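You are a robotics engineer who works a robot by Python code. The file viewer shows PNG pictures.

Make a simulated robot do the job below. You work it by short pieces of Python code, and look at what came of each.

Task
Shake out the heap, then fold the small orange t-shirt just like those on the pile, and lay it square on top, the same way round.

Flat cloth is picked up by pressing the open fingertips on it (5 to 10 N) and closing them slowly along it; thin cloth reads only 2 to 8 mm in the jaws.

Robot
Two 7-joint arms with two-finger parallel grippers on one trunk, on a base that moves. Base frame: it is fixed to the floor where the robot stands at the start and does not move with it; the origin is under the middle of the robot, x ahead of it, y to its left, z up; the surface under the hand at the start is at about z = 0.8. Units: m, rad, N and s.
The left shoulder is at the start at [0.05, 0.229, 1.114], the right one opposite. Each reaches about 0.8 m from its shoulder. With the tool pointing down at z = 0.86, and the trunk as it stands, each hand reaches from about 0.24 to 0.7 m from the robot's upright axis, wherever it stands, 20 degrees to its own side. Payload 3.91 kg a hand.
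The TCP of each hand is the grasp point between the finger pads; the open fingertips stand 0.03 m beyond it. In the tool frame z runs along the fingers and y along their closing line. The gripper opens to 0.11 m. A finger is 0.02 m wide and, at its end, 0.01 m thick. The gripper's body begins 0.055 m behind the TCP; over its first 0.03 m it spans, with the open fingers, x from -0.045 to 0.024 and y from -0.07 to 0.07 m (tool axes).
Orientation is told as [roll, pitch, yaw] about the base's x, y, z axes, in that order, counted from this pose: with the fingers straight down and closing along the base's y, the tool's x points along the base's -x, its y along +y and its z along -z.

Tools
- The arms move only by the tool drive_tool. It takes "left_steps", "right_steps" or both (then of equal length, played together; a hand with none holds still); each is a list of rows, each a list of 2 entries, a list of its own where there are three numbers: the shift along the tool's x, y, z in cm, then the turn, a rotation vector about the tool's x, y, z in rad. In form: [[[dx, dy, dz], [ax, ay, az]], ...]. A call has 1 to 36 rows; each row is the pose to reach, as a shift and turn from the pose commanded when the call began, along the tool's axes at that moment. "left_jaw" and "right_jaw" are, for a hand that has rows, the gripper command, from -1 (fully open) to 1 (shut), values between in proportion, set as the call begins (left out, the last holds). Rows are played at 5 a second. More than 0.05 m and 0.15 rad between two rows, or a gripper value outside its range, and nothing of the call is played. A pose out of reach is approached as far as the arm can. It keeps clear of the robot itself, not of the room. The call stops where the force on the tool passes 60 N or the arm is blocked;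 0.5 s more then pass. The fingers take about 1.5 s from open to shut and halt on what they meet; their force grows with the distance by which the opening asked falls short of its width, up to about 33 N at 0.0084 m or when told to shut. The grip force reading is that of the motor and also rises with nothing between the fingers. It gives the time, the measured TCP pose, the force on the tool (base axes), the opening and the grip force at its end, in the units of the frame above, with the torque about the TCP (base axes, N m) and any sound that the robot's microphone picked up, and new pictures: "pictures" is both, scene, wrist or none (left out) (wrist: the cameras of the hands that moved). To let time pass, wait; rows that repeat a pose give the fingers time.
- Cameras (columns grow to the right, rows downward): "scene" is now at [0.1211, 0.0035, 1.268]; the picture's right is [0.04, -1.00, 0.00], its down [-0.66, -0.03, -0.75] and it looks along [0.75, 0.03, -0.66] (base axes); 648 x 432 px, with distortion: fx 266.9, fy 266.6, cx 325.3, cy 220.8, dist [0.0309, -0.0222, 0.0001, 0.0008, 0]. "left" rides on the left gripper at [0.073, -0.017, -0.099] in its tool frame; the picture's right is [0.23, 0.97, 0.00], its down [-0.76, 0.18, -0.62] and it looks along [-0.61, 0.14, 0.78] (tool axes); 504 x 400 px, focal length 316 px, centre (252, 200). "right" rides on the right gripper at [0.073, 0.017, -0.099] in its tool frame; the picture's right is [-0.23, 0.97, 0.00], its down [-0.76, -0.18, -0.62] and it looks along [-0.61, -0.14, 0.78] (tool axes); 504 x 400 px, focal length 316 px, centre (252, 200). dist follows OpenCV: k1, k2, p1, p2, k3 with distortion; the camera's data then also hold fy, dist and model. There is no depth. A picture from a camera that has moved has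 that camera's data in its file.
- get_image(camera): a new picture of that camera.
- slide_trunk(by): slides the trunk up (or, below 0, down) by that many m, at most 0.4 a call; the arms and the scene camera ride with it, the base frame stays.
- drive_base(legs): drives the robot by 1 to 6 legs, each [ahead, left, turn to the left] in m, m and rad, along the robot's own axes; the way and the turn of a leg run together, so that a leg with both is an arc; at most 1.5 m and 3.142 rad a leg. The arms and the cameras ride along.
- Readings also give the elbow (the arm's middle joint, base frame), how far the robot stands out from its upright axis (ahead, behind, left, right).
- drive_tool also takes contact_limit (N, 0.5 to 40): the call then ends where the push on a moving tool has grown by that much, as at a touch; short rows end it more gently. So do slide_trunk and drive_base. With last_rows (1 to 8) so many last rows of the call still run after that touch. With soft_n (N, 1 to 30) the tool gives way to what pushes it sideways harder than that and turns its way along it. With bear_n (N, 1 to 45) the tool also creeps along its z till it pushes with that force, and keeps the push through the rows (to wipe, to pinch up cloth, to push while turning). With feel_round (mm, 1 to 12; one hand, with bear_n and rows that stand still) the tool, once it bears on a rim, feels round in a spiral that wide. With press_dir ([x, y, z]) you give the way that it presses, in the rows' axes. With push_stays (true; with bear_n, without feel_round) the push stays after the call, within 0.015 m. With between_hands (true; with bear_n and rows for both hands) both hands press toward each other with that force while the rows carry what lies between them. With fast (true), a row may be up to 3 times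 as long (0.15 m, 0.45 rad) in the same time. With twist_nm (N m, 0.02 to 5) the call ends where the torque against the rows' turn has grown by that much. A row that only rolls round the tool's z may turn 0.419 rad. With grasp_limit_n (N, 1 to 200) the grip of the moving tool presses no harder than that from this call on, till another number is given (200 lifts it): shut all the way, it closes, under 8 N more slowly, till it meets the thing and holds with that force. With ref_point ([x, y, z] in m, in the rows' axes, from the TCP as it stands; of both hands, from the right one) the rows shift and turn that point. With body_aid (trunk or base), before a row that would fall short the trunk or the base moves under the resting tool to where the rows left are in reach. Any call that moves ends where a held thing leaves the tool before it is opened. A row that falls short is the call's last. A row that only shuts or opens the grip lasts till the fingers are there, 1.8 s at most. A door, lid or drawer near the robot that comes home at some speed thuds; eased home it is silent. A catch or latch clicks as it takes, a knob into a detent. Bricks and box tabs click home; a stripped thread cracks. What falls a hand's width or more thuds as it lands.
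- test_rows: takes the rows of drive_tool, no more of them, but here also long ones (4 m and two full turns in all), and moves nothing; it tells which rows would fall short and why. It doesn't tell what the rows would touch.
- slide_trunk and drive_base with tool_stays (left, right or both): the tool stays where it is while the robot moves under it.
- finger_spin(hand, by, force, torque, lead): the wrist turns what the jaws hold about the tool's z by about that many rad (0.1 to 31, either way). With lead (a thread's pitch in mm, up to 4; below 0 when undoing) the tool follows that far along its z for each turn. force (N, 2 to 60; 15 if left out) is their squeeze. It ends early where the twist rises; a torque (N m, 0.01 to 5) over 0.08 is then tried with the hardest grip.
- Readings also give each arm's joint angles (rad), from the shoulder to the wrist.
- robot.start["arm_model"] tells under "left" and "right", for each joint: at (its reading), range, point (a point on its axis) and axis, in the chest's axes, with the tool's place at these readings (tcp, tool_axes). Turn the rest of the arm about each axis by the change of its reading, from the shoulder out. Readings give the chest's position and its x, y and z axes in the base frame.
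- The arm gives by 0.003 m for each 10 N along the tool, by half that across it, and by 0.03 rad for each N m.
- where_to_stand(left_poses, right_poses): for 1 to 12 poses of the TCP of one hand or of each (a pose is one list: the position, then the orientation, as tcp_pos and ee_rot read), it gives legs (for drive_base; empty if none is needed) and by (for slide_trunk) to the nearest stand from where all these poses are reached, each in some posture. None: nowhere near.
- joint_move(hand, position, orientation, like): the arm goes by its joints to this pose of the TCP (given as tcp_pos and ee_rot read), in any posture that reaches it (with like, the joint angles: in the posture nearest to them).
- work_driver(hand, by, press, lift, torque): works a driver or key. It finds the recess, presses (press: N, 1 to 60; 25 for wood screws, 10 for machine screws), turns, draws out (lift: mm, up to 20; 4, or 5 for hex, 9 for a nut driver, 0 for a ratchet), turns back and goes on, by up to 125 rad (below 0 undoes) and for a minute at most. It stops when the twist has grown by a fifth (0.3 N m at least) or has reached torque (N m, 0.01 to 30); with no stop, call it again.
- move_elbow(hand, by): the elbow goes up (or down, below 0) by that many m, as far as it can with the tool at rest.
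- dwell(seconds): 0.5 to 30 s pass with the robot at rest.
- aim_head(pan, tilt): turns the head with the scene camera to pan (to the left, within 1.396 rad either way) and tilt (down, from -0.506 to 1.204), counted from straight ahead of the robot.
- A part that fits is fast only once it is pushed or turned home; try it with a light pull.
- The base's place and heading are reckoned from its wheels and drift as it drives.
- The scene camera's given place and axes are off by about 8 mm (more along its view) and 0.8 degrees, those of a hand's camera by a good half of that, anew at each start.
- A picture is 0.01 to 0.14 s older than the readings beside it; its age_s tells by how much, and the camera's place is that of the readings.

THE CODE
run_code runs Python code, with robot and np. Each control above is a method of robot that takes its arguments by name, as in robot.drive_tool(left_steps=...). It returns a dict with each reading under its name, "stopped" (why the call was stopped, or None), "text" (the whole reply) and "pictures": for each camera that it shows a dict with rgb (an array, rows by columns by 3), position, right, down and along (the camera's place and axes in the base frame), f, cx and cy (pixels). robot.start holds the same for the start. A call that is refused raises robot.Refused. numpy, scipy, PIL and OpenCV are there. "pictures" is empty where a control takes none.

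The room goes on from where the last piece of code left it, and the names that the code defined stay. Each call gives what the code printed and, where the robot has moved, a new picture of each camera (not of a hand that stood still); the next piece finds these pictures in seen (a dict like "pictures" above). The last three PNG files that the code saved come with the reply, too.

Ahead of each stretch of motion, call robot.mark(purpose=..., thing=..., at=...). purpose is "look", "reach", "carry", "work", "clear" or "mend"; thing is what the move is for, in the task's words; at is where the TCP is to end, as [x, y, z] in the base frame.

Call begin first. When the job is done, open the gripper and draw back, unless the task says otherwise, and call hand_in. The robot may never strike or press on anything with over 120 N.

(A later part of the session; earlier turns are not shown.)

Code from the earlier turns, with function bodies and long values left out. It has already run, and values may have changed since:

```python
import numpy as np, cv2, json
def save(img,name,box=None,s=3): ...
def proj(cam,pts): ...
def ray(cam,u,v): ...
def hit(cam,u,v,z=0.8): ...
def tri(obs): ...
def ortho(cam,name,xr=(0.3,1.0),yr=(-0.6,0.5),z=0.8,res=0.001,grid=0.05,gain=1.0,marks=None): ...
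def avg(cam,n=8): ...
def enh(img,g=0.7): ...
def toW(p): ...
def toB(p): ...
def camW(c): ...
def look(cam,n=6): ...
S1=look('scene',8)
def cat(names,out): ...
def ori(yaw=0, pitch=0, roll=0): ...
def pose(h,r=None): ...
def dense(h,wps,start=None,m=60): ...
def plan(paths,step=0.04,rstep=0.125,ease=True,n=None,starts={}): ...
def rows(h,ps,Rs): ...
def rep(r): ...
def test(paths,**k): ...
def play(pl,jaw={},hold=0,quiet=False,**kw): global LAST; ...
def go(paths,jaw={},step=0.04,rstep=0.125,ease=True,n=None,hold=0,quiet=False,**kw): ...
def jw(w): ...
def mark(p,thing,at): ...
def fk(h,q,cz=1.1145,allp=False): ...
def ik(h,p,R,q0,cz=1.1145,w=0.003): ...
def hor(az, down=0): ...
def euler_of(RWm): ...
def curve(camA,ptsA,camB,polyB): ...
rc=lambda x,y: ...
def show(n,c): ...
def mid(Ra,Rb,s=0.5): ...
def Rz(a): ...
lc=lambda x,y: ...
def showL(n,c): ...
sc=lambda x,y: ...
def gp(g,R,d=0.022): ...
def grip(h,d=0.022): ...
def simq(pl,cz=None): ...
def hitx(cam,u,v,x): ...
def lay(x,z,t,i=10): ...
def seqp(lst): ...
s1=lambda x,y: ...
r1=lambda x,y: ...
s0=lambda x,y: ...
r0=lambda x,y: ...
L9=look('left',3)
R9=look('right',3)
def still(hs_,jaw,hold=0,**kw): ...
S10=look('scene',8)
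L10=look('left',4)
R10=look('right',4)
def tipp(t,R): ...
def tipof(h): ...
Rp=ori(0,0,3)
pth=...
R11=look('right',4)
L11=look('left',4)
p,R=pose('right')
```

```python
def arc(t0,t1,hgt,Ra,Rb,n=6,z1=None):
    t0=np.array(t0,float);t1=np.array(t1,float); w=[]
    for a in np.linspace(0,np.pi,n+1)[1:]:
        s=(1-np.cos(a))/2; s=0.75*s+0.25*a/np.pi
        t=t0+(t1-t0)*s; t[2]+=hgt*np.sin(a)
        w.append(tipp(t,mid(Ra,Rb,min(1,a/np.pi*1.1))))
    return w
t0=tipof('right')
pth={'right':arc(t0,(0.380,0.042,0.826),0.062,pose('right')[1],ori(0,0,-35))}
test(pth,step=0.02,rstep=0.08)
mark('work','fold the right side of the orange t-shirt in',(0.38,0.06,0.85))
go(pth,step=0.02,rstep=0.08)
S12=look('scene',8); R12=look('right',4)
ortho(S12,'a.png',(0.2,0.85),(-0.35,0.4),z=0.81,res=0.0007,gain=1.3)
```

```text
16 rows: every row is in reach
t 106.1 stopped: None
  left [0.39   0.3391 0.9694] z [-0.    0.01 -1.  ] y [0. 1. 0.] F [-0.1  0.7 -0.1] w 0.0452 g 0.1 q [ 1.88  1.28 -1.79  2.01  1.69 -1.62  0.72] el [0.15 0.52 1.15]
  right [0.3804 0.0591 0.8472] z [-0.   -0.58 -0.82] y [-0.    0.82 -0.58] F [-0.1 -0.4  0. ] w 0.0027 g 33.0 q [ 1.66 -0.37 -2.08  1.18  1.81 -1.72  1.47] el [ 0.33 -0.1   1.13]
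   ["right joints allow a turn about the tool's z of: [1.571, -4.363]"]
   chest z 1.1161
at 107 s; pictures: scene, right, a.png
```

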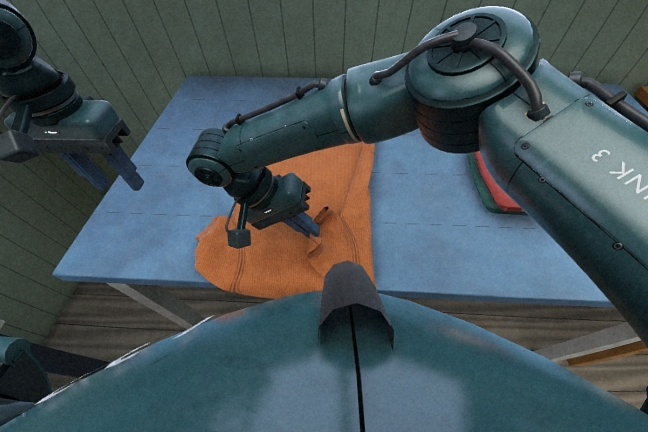

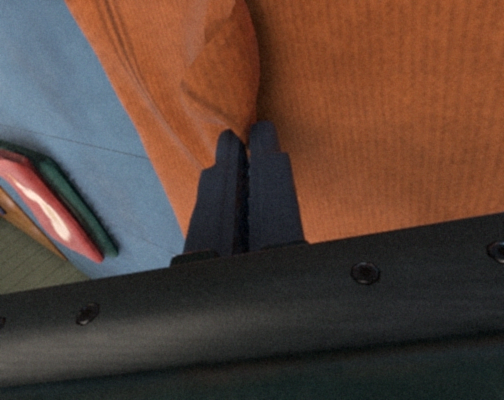

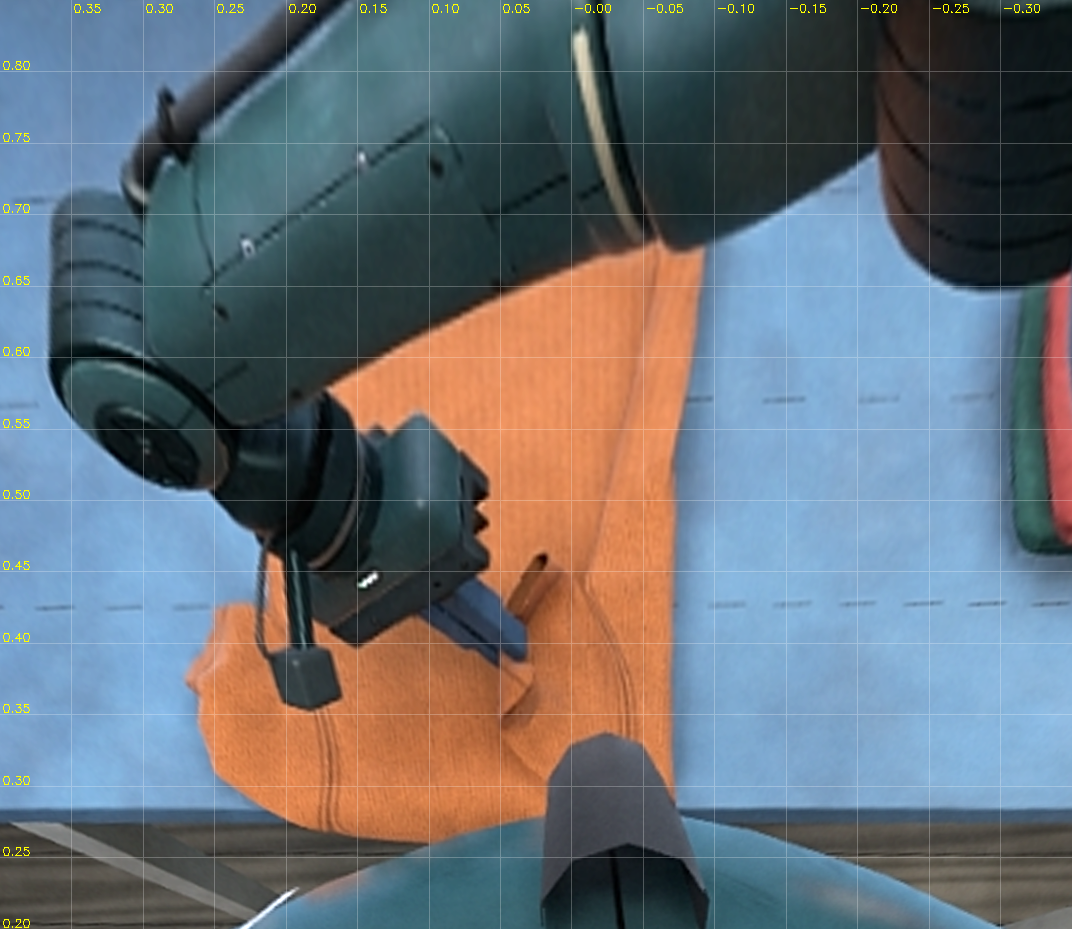

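```python
Re=ori(0,0,-35)
go({'right':[tipp((0.380,0.058,0.822),Re)]},n=3,ease=False,quiet=True)
mark('clear','right sleeve of the orange t-shirt',(0.45,-0.05,0.95))
still(['right'],{'right':jw(0.026)},quiet=True)
pth={'right':[tipp((0.380,0.078,0.85),Re),tipp((0.42,0.03,0.92),ori(0,-5,-18)),tipp((0.58,-0.17,0.94),ori(0,-18,0))]}
test(pth)
go(pth,jaw={'right':jw(0.026)})
S12=look('scene',8); R12=look('right',4)
ortho(S12,'a.png',(0.2,0.85),(-0.35,0.4),z=0.81,res=0.0007,gain=1.3)
ortho(R12,'b.png',(0.5,0.8),(-0.26,0.1),z=0.808,res=0.0004,gain=1.1,grid=0.02)
```

```text
12 rows: every row is in reach
t 111.9 stopped: None
  left [0.3899 0.3392 0.9694] z [-0.    0.01 -1.  ] y [0. 1. 0.] F [ 0.1  0.5 -0.3] w 0.0452 g 0.1 q [ 1.92  1.28 -1.82  2.01  1.69 -1.61  0.72] el [0.15 0.52 1.15]
  right [ 0.5715 -0.171   0.9673] z [ 0.3   0.   -0.95] y [0. 1. 0.] F [-0.3 -0.2 -0.1] w 0.0257 g 0.1 q [ 1.68  0.63 -1.63  1.53  1.42 -1.39  0.92] el [ 0.31 -0.39  1.14]
   ["right joints allow a turn about the tool's z of: [2.094, -3.84]"]
   chest z 1.1152
at 112 s; pictures: scene, right, a.png, b.png
```

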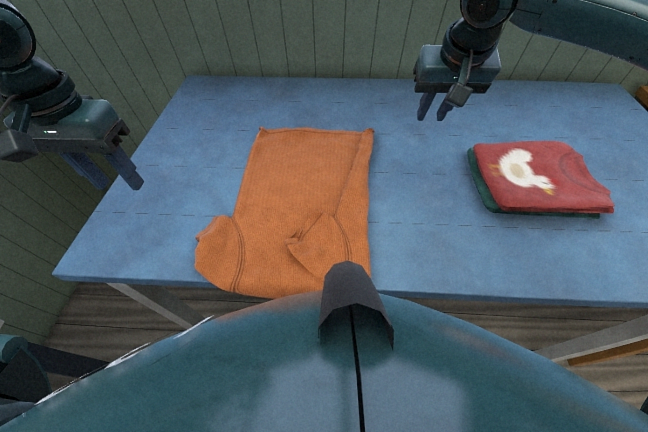

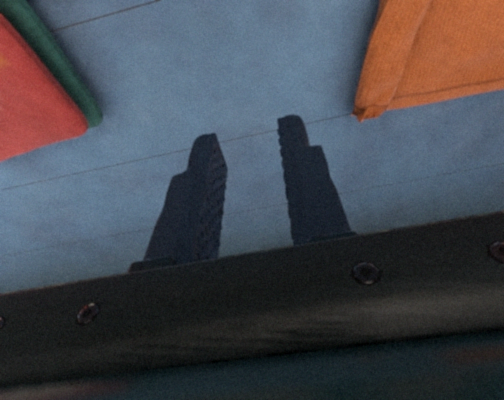

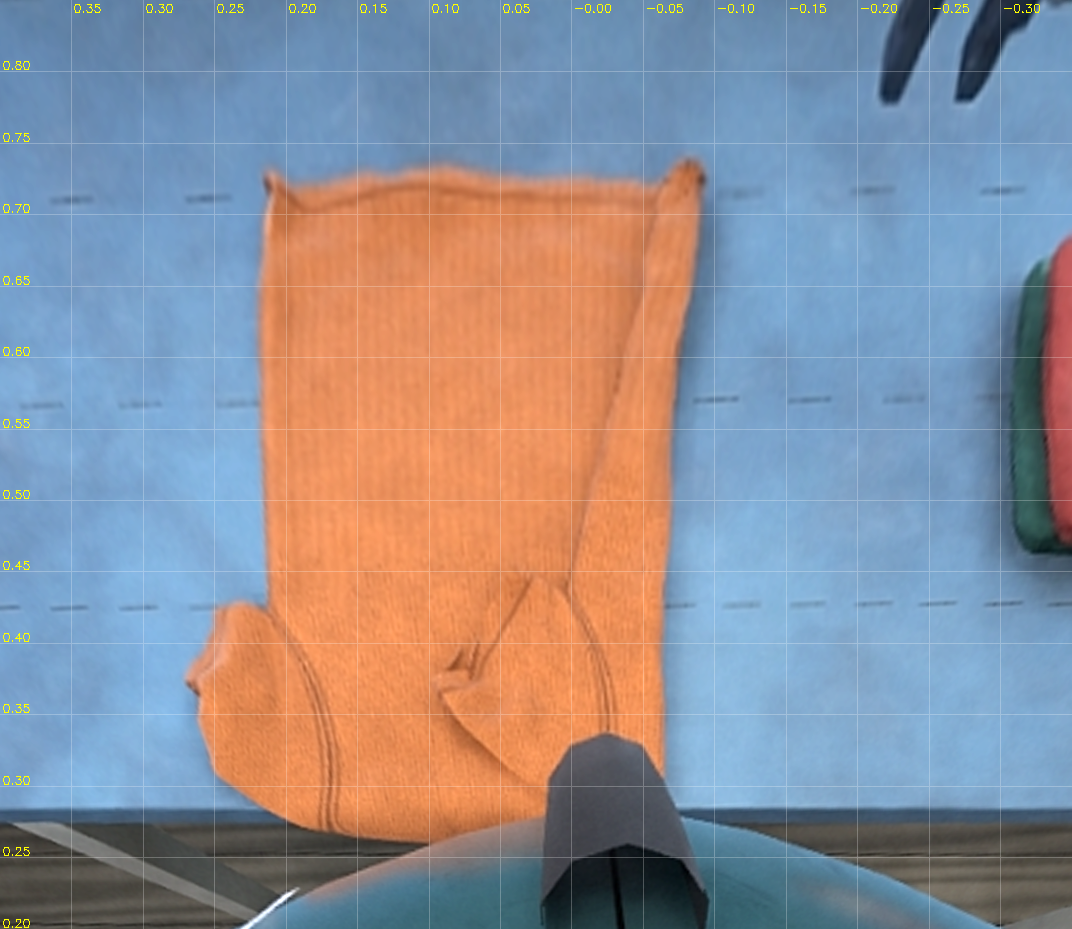

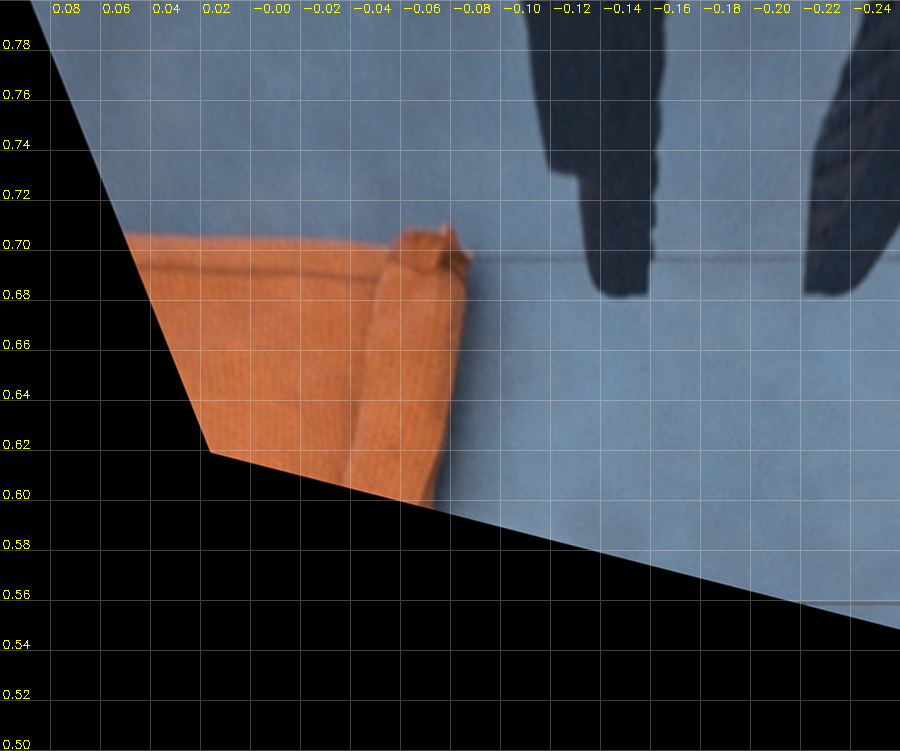

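```python
save(enh(R9['rgb']),'a1.png',(260,0,504,240),3); save(enh(L9['rgb']),'a2.png',(0,0,244,240),3); cat(['a1.png','a2.png'],'a.png')
def hity(c,uv,y):
    d=ray(c,*uv); return (c['position']+d*(y-c['position'][1])/d[1]).round(3)
print('R',[hity(R9,uv,y).tolist() for uv in [(335,142),(400,148),(450,180),(502,205)] for y in(0.0,)])
print('R-.06',[hity(R9,uv,-0.06).tolist() for uv in [(335,142),(400,148),(450,180),(502,205)]])
print('L',[hity(L9,uv,0.0).tolist() for uv in [(165,178),(110,185),(60,210),(20,224)]])
print('L.06',[hity(L9,uv,0.06).tolist() for uv in [(165,178),(110,185),(60,210),(20,224)]])
print(hit(S1,324,287.5,0.8),hit(S1,150,287.5,0.8),hitx(S1,150,293,0.286))
save(enh(R12['rgb']),'b.png',(330,0,470,140),7)
```

```text
R [[0.233, -0.0, 0.661], [0.176, -0.0, 0.689], [0.151, 0.0, 0.74], [0.127, 0.0, 0.775]]
R-.06 [[0.247, -0.06, 0.731], [0.204, -0.06, 0.752], [0.186, -0.06, 0.79], [0.168, -0.06, 0.815]]
L [[0.229, 0.0, 0.655], [0.173, 0.0, 0.682], [0.138, 0.0, 0.727], [0.111, 0.0, 0.751]]
L.06 [[0.24, 0.06, 0.712], [0.196, 0.06, 0.733], [0.168, 0.06, 0.769], [0.147, 0.06, 0.788]]
[0.2852936  0.00205547 0.8       ] [0.28661037 0.3050633  0.8       ] [0.286      0.31787596 0.7753541 ]
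at 112 s; pictures: a.png, b.png
```

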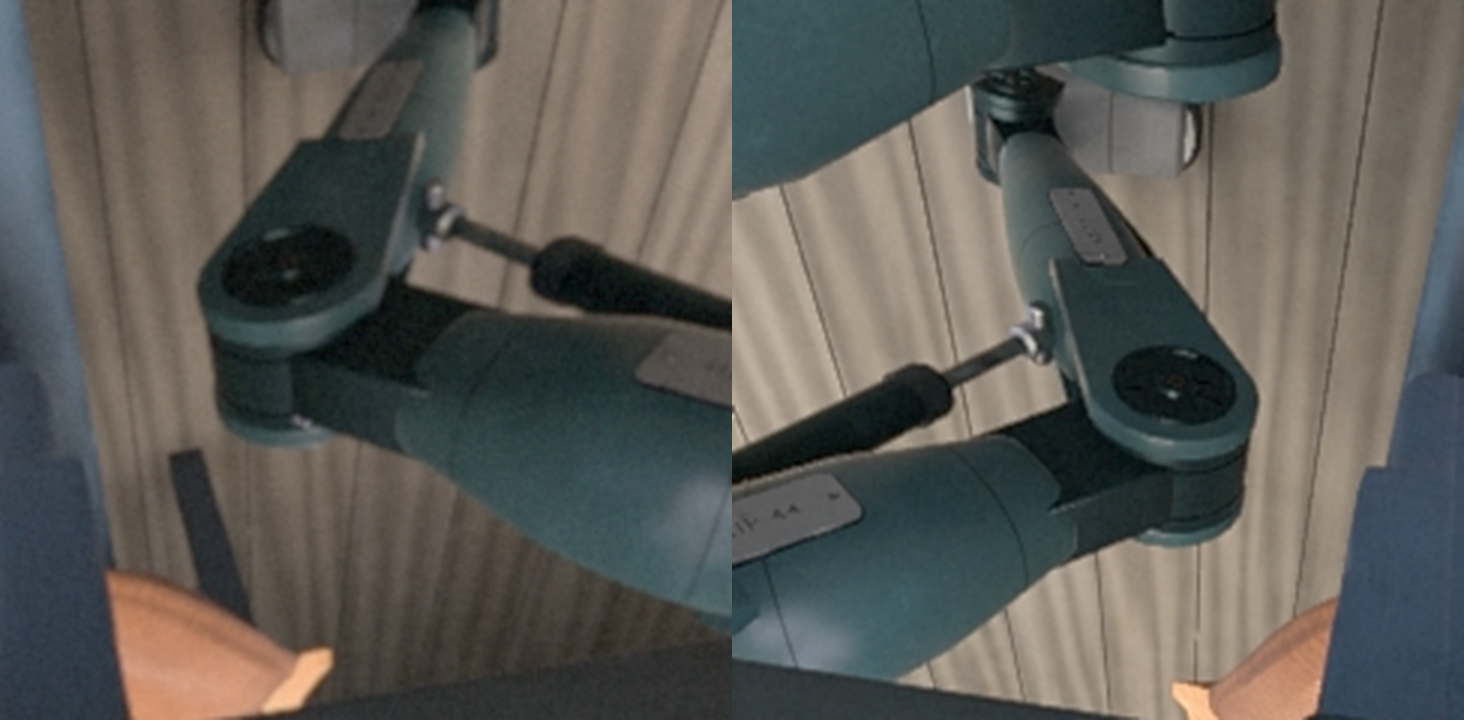

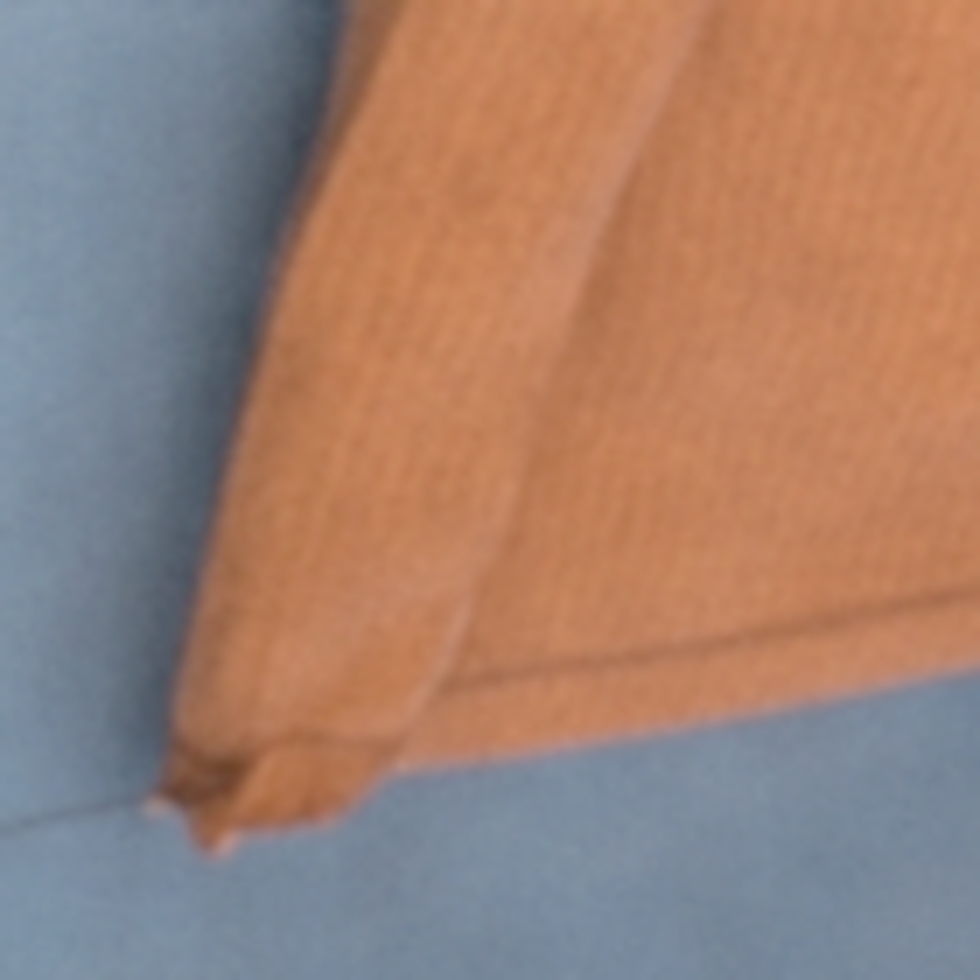

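```python
Rp=ori(0,0,-3)
mark('reach','left sleeve of the orange t-shirt',(0.398,0.246,0.832))
go({'left':[tipp((0.396,0.255,0.87),Rp),tipp((0.398,0.246,0.809),Rp)]},jaw={'left':jw(0.044)},step=0.03,quiet=True)
L13=look('left',3)
ortho(L13,'a.png',(0.32,0.48),(0.14,0.34),z=0.806,res=0.00025,gain=1.1,grid=0.02)
print(tipof('left'))
```

```text
[0.39881189 0.24617353 0.80884061]
at 114 s; pictures: scene, left, a.png
```

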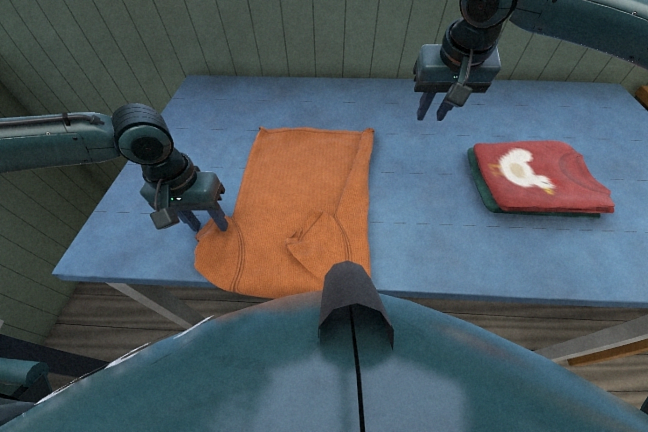

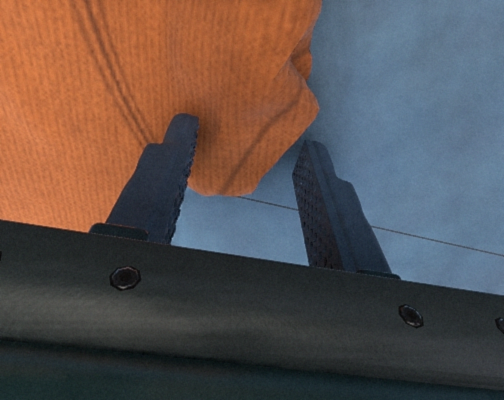

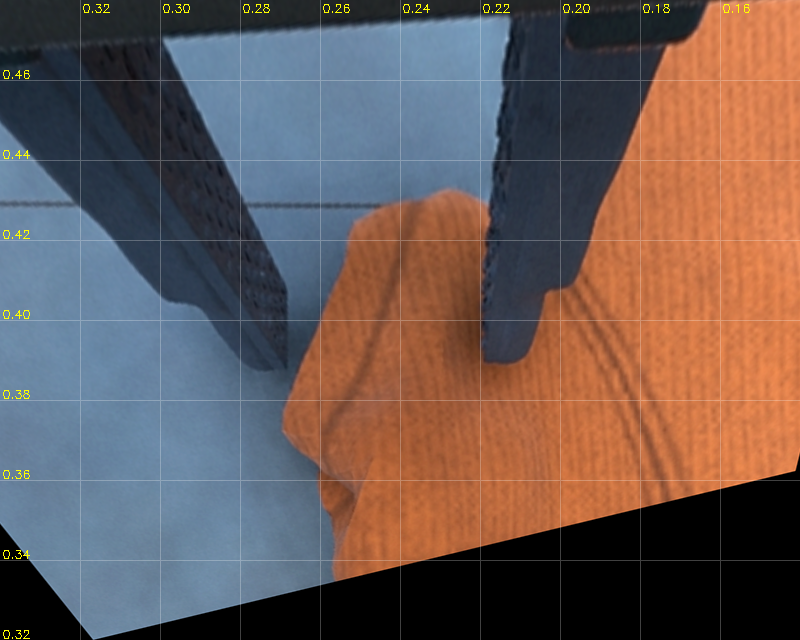

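```python
r=still(['left'],{},hold=3,bear_n=5,quiet=True)
p,R=pose('left')
r=play({'left':(np.array([p-[0,0.009,0],p-[0,0.018,0],p-[0,0.018,0],p-[0,0.018,0],p-[0,0.018,0]]),np.array([R]*5))},jaw={'left':1},bear_n=5)
print(tipof('left'))
if r['left_gripper_width']>0.0015:
    mark('work','fold the left side of the orange t-shirt in',(0.405,0.02,0.85))
    go({'left':[tipp((0.400,0.232,0.84),ori(0,0,-8)),tipp((0.402,0.215,0.885),ori(0,0,-12))]},step=0.018)
S13=look('scene',8)
save(enh(S13['rgb']),'a.png',(150,150,330,310),6)
```

```text
t 116.1 stopped: None
  left [0.3991 0.2282 0.8342] z [ 0.01 -0.06 -1.  ] y [ 0.    1.   -0.06] F [ 0.3 -0.4  4.9] w 0.0047 g 6.7 q [ 1.6   0.99 -1.92  2.02  1.47 -1.22  1.04] el [0.24 0.48 1.11]
  right [ 0.571  -0.1707  0.9675] z [ 0.31  0.   -0.95] y [0. 1. 0.] F [-0.3 -0.2  0. ] w 0.0257 g 0.1 q [ 1.68  0.63 -1.63  1.53  1.42 -1.39  0.93] el [ 0.31 -0.39  1.14]
   ["left joints allow a turn about the tool's z of: [4.014, -1.92]"]
   chest z 1.1147
[0.39937456 0.22629104 0.80426073]
t 117.8 stopped: None
  left [0.4017 0.2212 0.9117] z [-0.   -0.2  -0.98] y [-0.    0.98 -0.2 ] F [ 0.4  0.6 -0.2] w 0.0043 g 5.3 q [ 1.7   1.07 -1.78  2.04  1.7  -1.3   0.94] el [0.22 0.49 1.13]
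  right [ 0.5713 -0.1706  0.9674] z [ 0.3   0.   -0.95] y [0. 1. 0.] F [-0.3 -0.2  0.1] w 0.0257 g 0.0 q [ 1.68  0.63 -1.63  1.53  1.42 -1.39  0.93] el [ 0.31 -0.39  1.14]
   ["left joints allow a turn about the tool's z of: [3.84, -2.094]"]
   chest z 1.1146
at 118 s; pictures: scene, left, a.png
```

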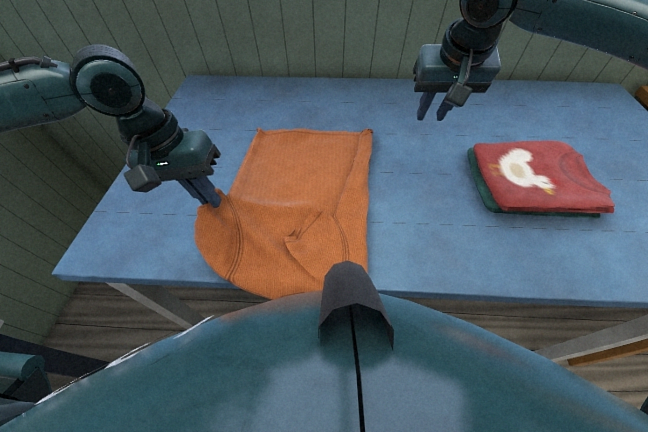

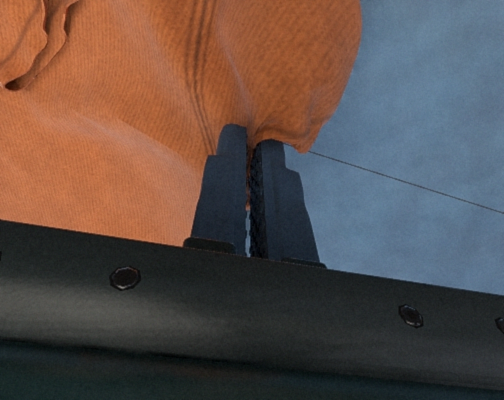

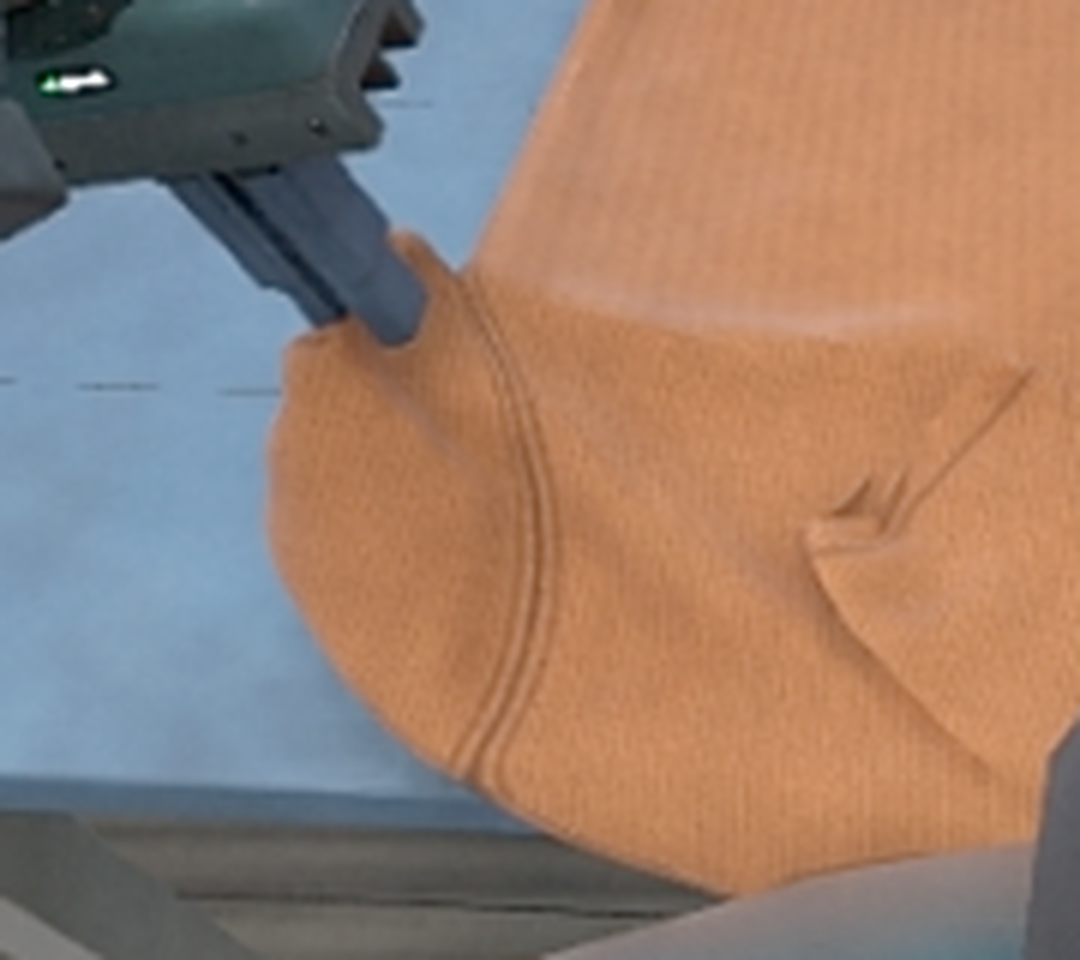

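```python
pth={'left':[tipp((0.402,0.165,0.882),ori(0,0,3)),tipp((0.403,0.10,0.862),ori(0,0,20)),tipp((0.405,0.045,0.832),ori(0,0,30))]}
test(pth,step=0.02,rstep=0.08)
go(pth,step=0.02,rstep=0.08)
S13=look('scene',8)
ortho(S13,'a.png',(0.2,0.85),(-0.35,0.4),z=0.81,res=0.0007,gain=1.3)
```

```text
12 rows: every row is in reach
t 121.1 stopped: None
  left [0.4051 0.0297 0.8595] z [ 0.    0.5  -0.87] y [-0.    0.87  0.5 ] F [-0.1  0.4 -0.7] w 0.0043 g 4.8 q [ 1.65  0.   -1.95  1.52  1.63 -1.71  1.49] el [0.36 0.21 1.13]
  right [ 0.5713 -0.1706  0.9674] z [ 0.3   0.   -0.95] y [0. 1. 0.] F [-0.3 -0.2 -0.1] w 0.0257 g 0.1 q [ 1.68  0.63 -1.63  1.53  1.42 -1.39  0.93] el [ 0.31 -0.39  1.14]
   ["left joints allow a turn about the tool's z of: [4.363, -1.571]"]
   chest z 1.1149
at 121 s; pictures: scene, left, a.png
```

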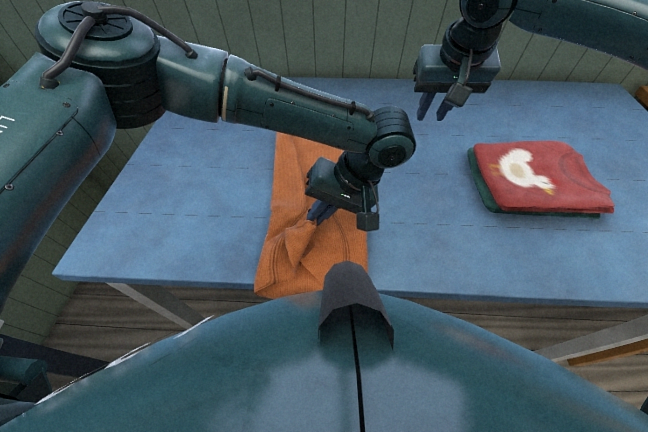

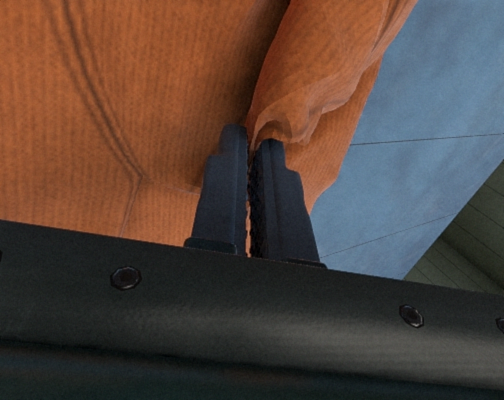

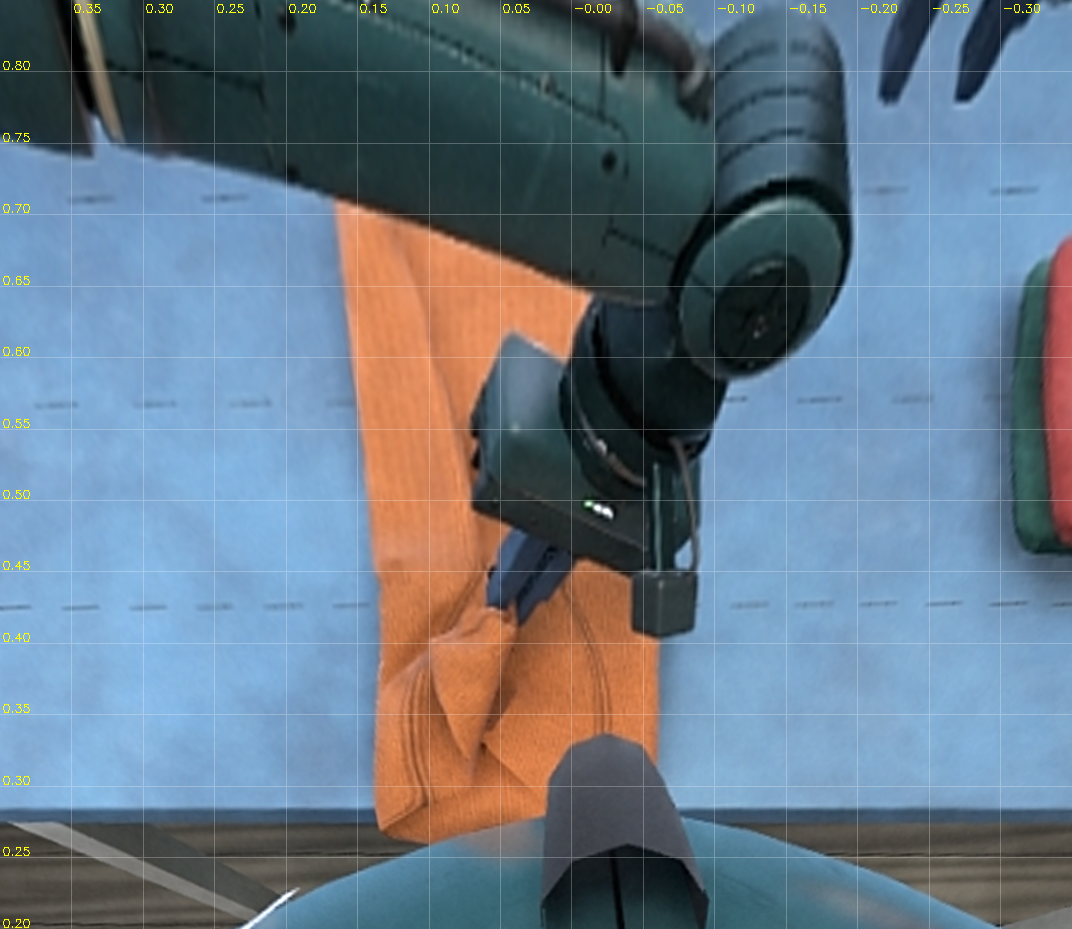

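```python
Re=ori(0,0,30)
go({'left':[tipp((0.405,0.040,0.826),Re)]},n=2,ease=False,quiet=True)
mark('clear','left sleeve of the orange t-shirt',(0.40,0.13,0.97))
still(['left'],{'left':jw(0.028)},quiet=True)
pth={'left':[tipp((0.405,0.022,0.855),Re),tipp((0.39,0.09,0.93),ori(0,0,5))]}
go(pth,step=0.03)
S14=look('scene',8); L14=look('left',4)
ortho(S14,'a.png',(0.2,0.85),(-0.35,0.4),z=0.81,res=0.0007,gain=1.3)
ortho(L14,'b.png',(0.28,0.56),(-0.1,0.2),z=0.815,res=0.0003,gain=1.1,grid=0.02)
```

```text
t 124.9 stopped: None
  left [0.3894 0.0871 0.9602] z [ 0.01  0.09 -1.  ] y [0.01 1.   0.09] F [-0.4  0.3 -0.3] w 0.0281 g 0.1 q [ 1.79  0.51 -1.7   1.95  1.73 -1.57  1.42] el [0.32 0.36 1.17]
  right [ 0.5712 -0.1707  0.9674] z [ 0.3   0.   -0.95] y [0. 1. 0.] F [-0.2 -0.1 -0.1] w 0.0257 g 0.2 q [ 1.69  0.63 -1.63  1.53  1.42 -1.39  0.93] el [ 0.31 -0.39  1.14]
   ["left joints allow a turn about the tool's z of: [4.363, -1.571]"]
   chest z 1.1137
at 125 s; pictures: scene, left, a.png, b.png
```

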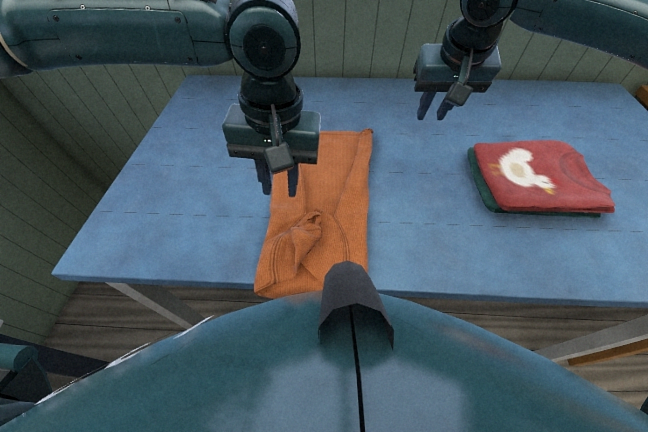

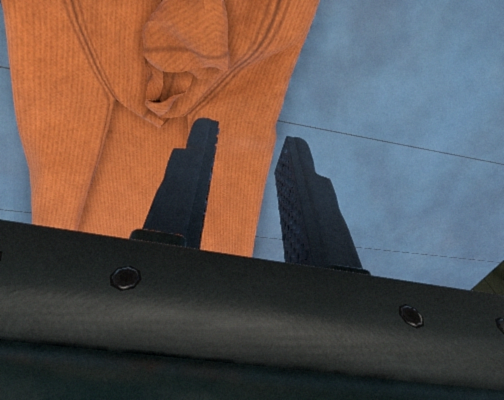

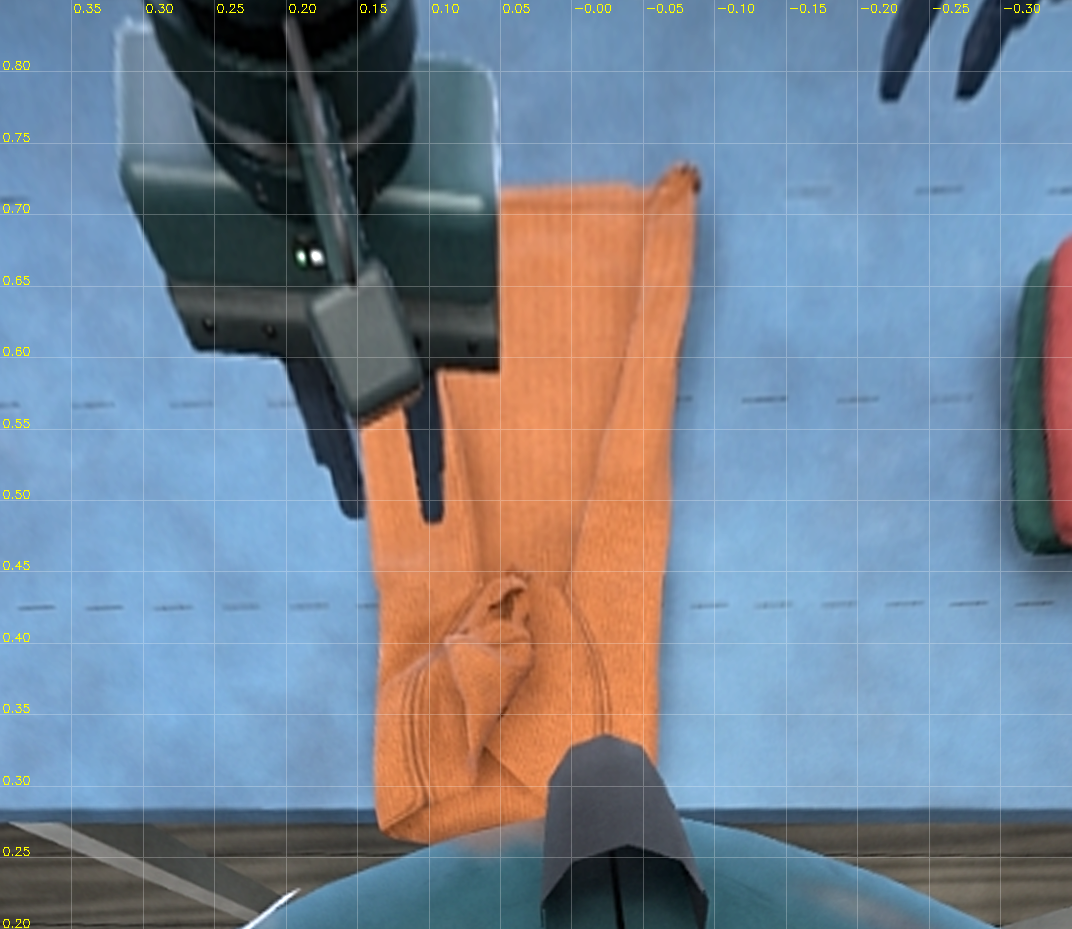

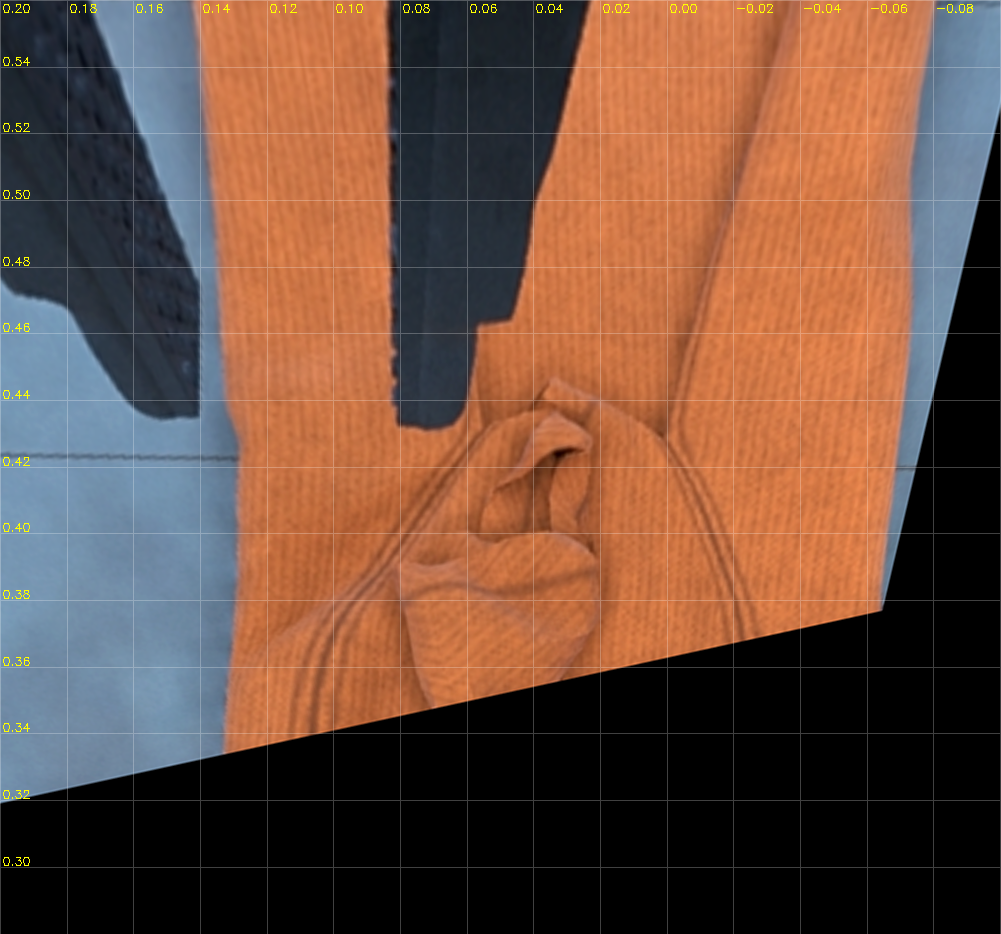

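```python
mark('mend','doubled-back tip of the left sleeve',(0.377,0.07,0.85))
go({'left':[tipp((0.376,0.071,0.852),ori(0,0,0))]},step=0.025,quiet=True)
L15=look('left',4); S15=look('scene',6)
save(L15['rgb'],'a1.png',(140,0,340,200),3.5); save(L14['rgb'],'a2.png',(100,0,300,200),3.5); cat(['a1.png','a2.png'],'a.png')
for i,z in enumerate((0.82,0.835)):
    ortho(L15,'b%d.png'%i,(0.32,0.46),(0.0,0.14),z=z,res=0.0004,gain=1.1,grid=0.02)
    ortho(L14,'c%d.png'%i,(0.32,0.46),(0.0,0.14),z=z,res=0.0004,gain=1.1,grid=0.02)
cat(['b0.png','c0.png','b1.png','c1.png'],'b.png')
```

```text
at 126 s; pictures: scene, left, a.png, b.png
```

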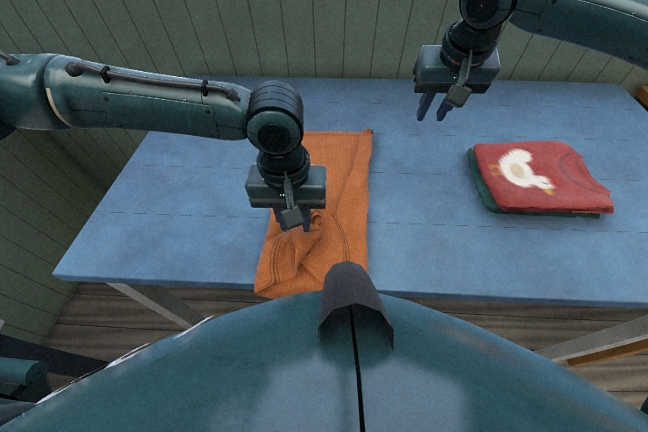

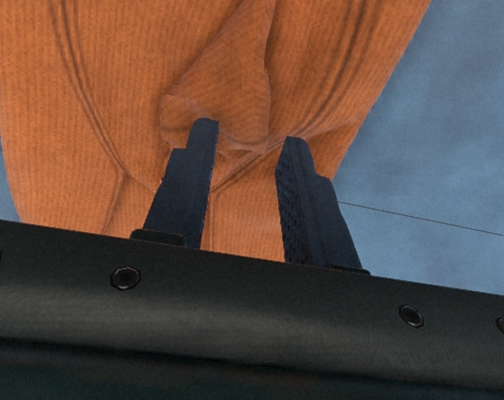

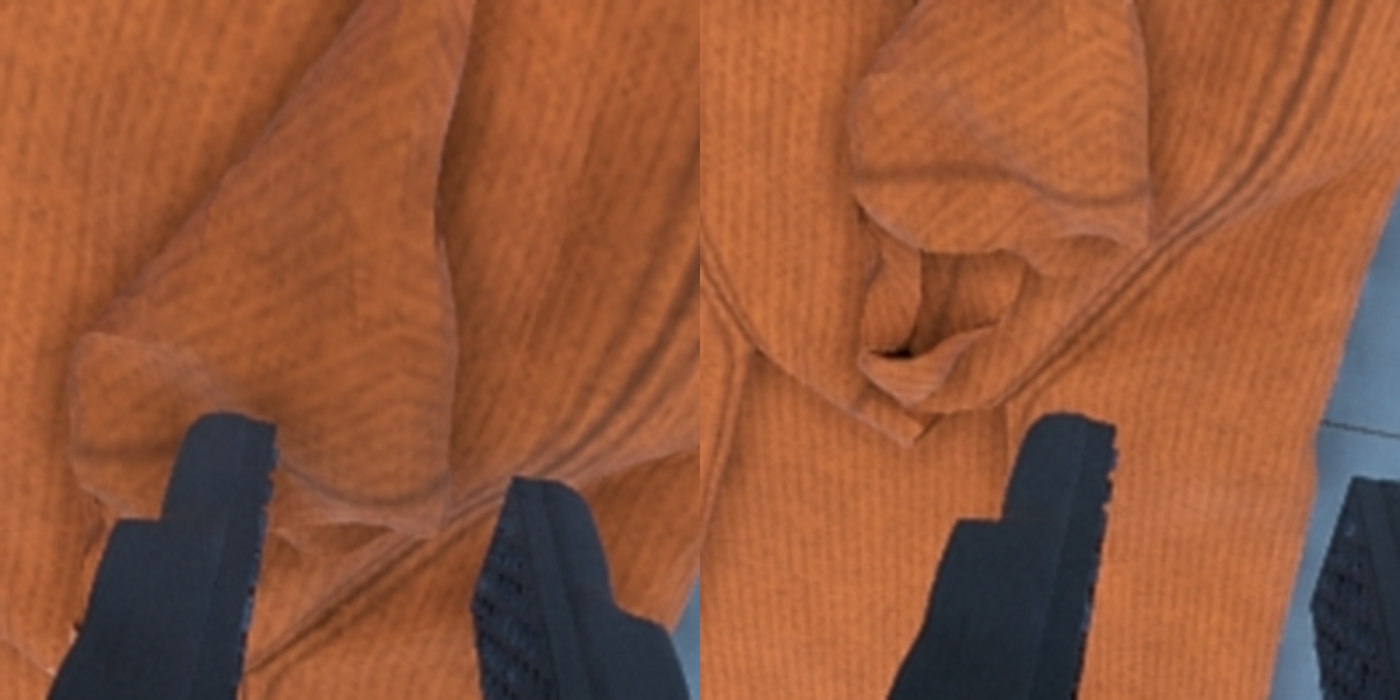

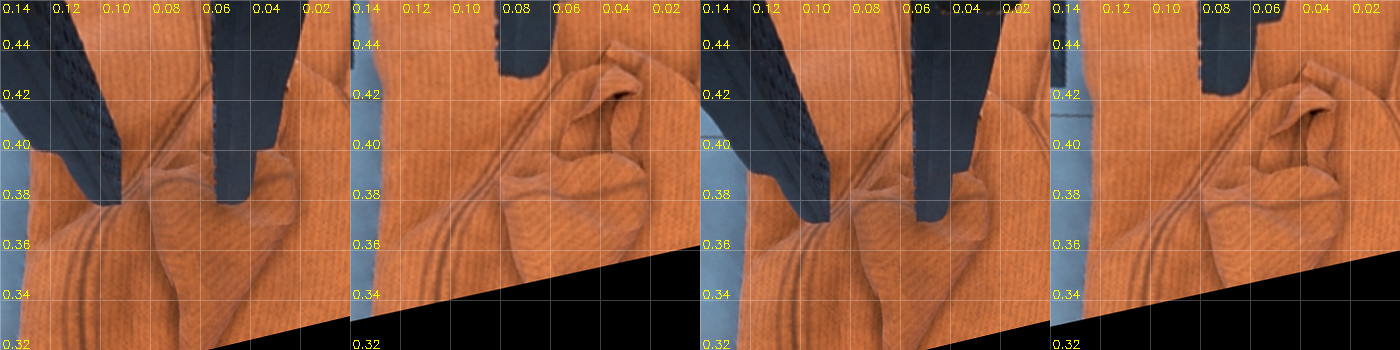

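```python
a=lambda x,y:(L15,140+x/3.5-0.5,y/3.5-0.5); b=lambda x,y:(L14,100+(x-700)/3.5-0.5,y/3.5-0.5)
for n,o in dict(tip=[a(435,537),b(1142,248)],hemedge=[a(445,490),b(1147,188)],hemfold=[a(75,462),b(853,182)],hemmid=[a(330,492),b(1045,190)],armpitR=[(L15,123,172),(L14,110,97)]).items():
    t=tri(o); print(n,t[0].round(4),np.round(t[1],4))
print(curve(L14,[(100+(1255-700)/3.5,115/3.5),(100+(1200-700)/3.5,205/3.5)],L15,[(140+700/3.5,280/3.5),(140+620/3.5,405/3.5),(140+520/3.5,480/3.5),(140+400/3.5,555/3.5)]).round(4))
```

```text
tip [0.3854 0.0794 0.8327] [0.0009 0.0009]
hemedge [0.3715 0.0773 0.8441] [0.0005 0.0005]
hemfold [0.3841 0.0253 0.8348] [0.0009 0.0009]
hemmid [0.3745 0.0607 0.8465] [0.0017 0.0017]
armpitR [ 4.274e-01 -5.000e-04  8.167e-01] [0.0017 0.0017]
[[0.355  0.0925 0.851  0.    ]
 [0.3765 0.0889 0.8304 0.    ]]
at 126 s; pictures: none, as the robot has not moved
```

```python
go({'left':[tipp((0.369,0.0705,0.829),ori(0,0,0))]},n=3,quiet=True)
r=still(['left'],{'left':1})
L15=look('left',3); save(L15['rgb'],'a.png',(120,0,400,240),3.5)
```

```text
t 127.9 stopped: None
  left [0.369  0.0701 0.859 ] z [-0.  0. -1.] y [-0.  1.  0.] F [ 0.1  0.6 -0.1] w 0.0023 g 32.7 q [ 1.59  0.49 -1.82  2.    1.49 -1.35  1.52] el [0.33 0.36 1.12]
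  right [ 0.5713 -0.1706  0.9674] z [ 0.3   0.   -0.95] y [0. 1. 0.] F [-0.1 -0.   0. ] w 0.0257 g 0.1 q [ 1.68  0.63 -1.63  1.53  1.42 -1.39  0.93] el [ 0.31 -0.39  1.14]
   ["left joints allow a turn about the tool's z of: [4.363, -1.396]"]
   chest z 1.1156
at 128 s; pictures: scene, left, a.png
```

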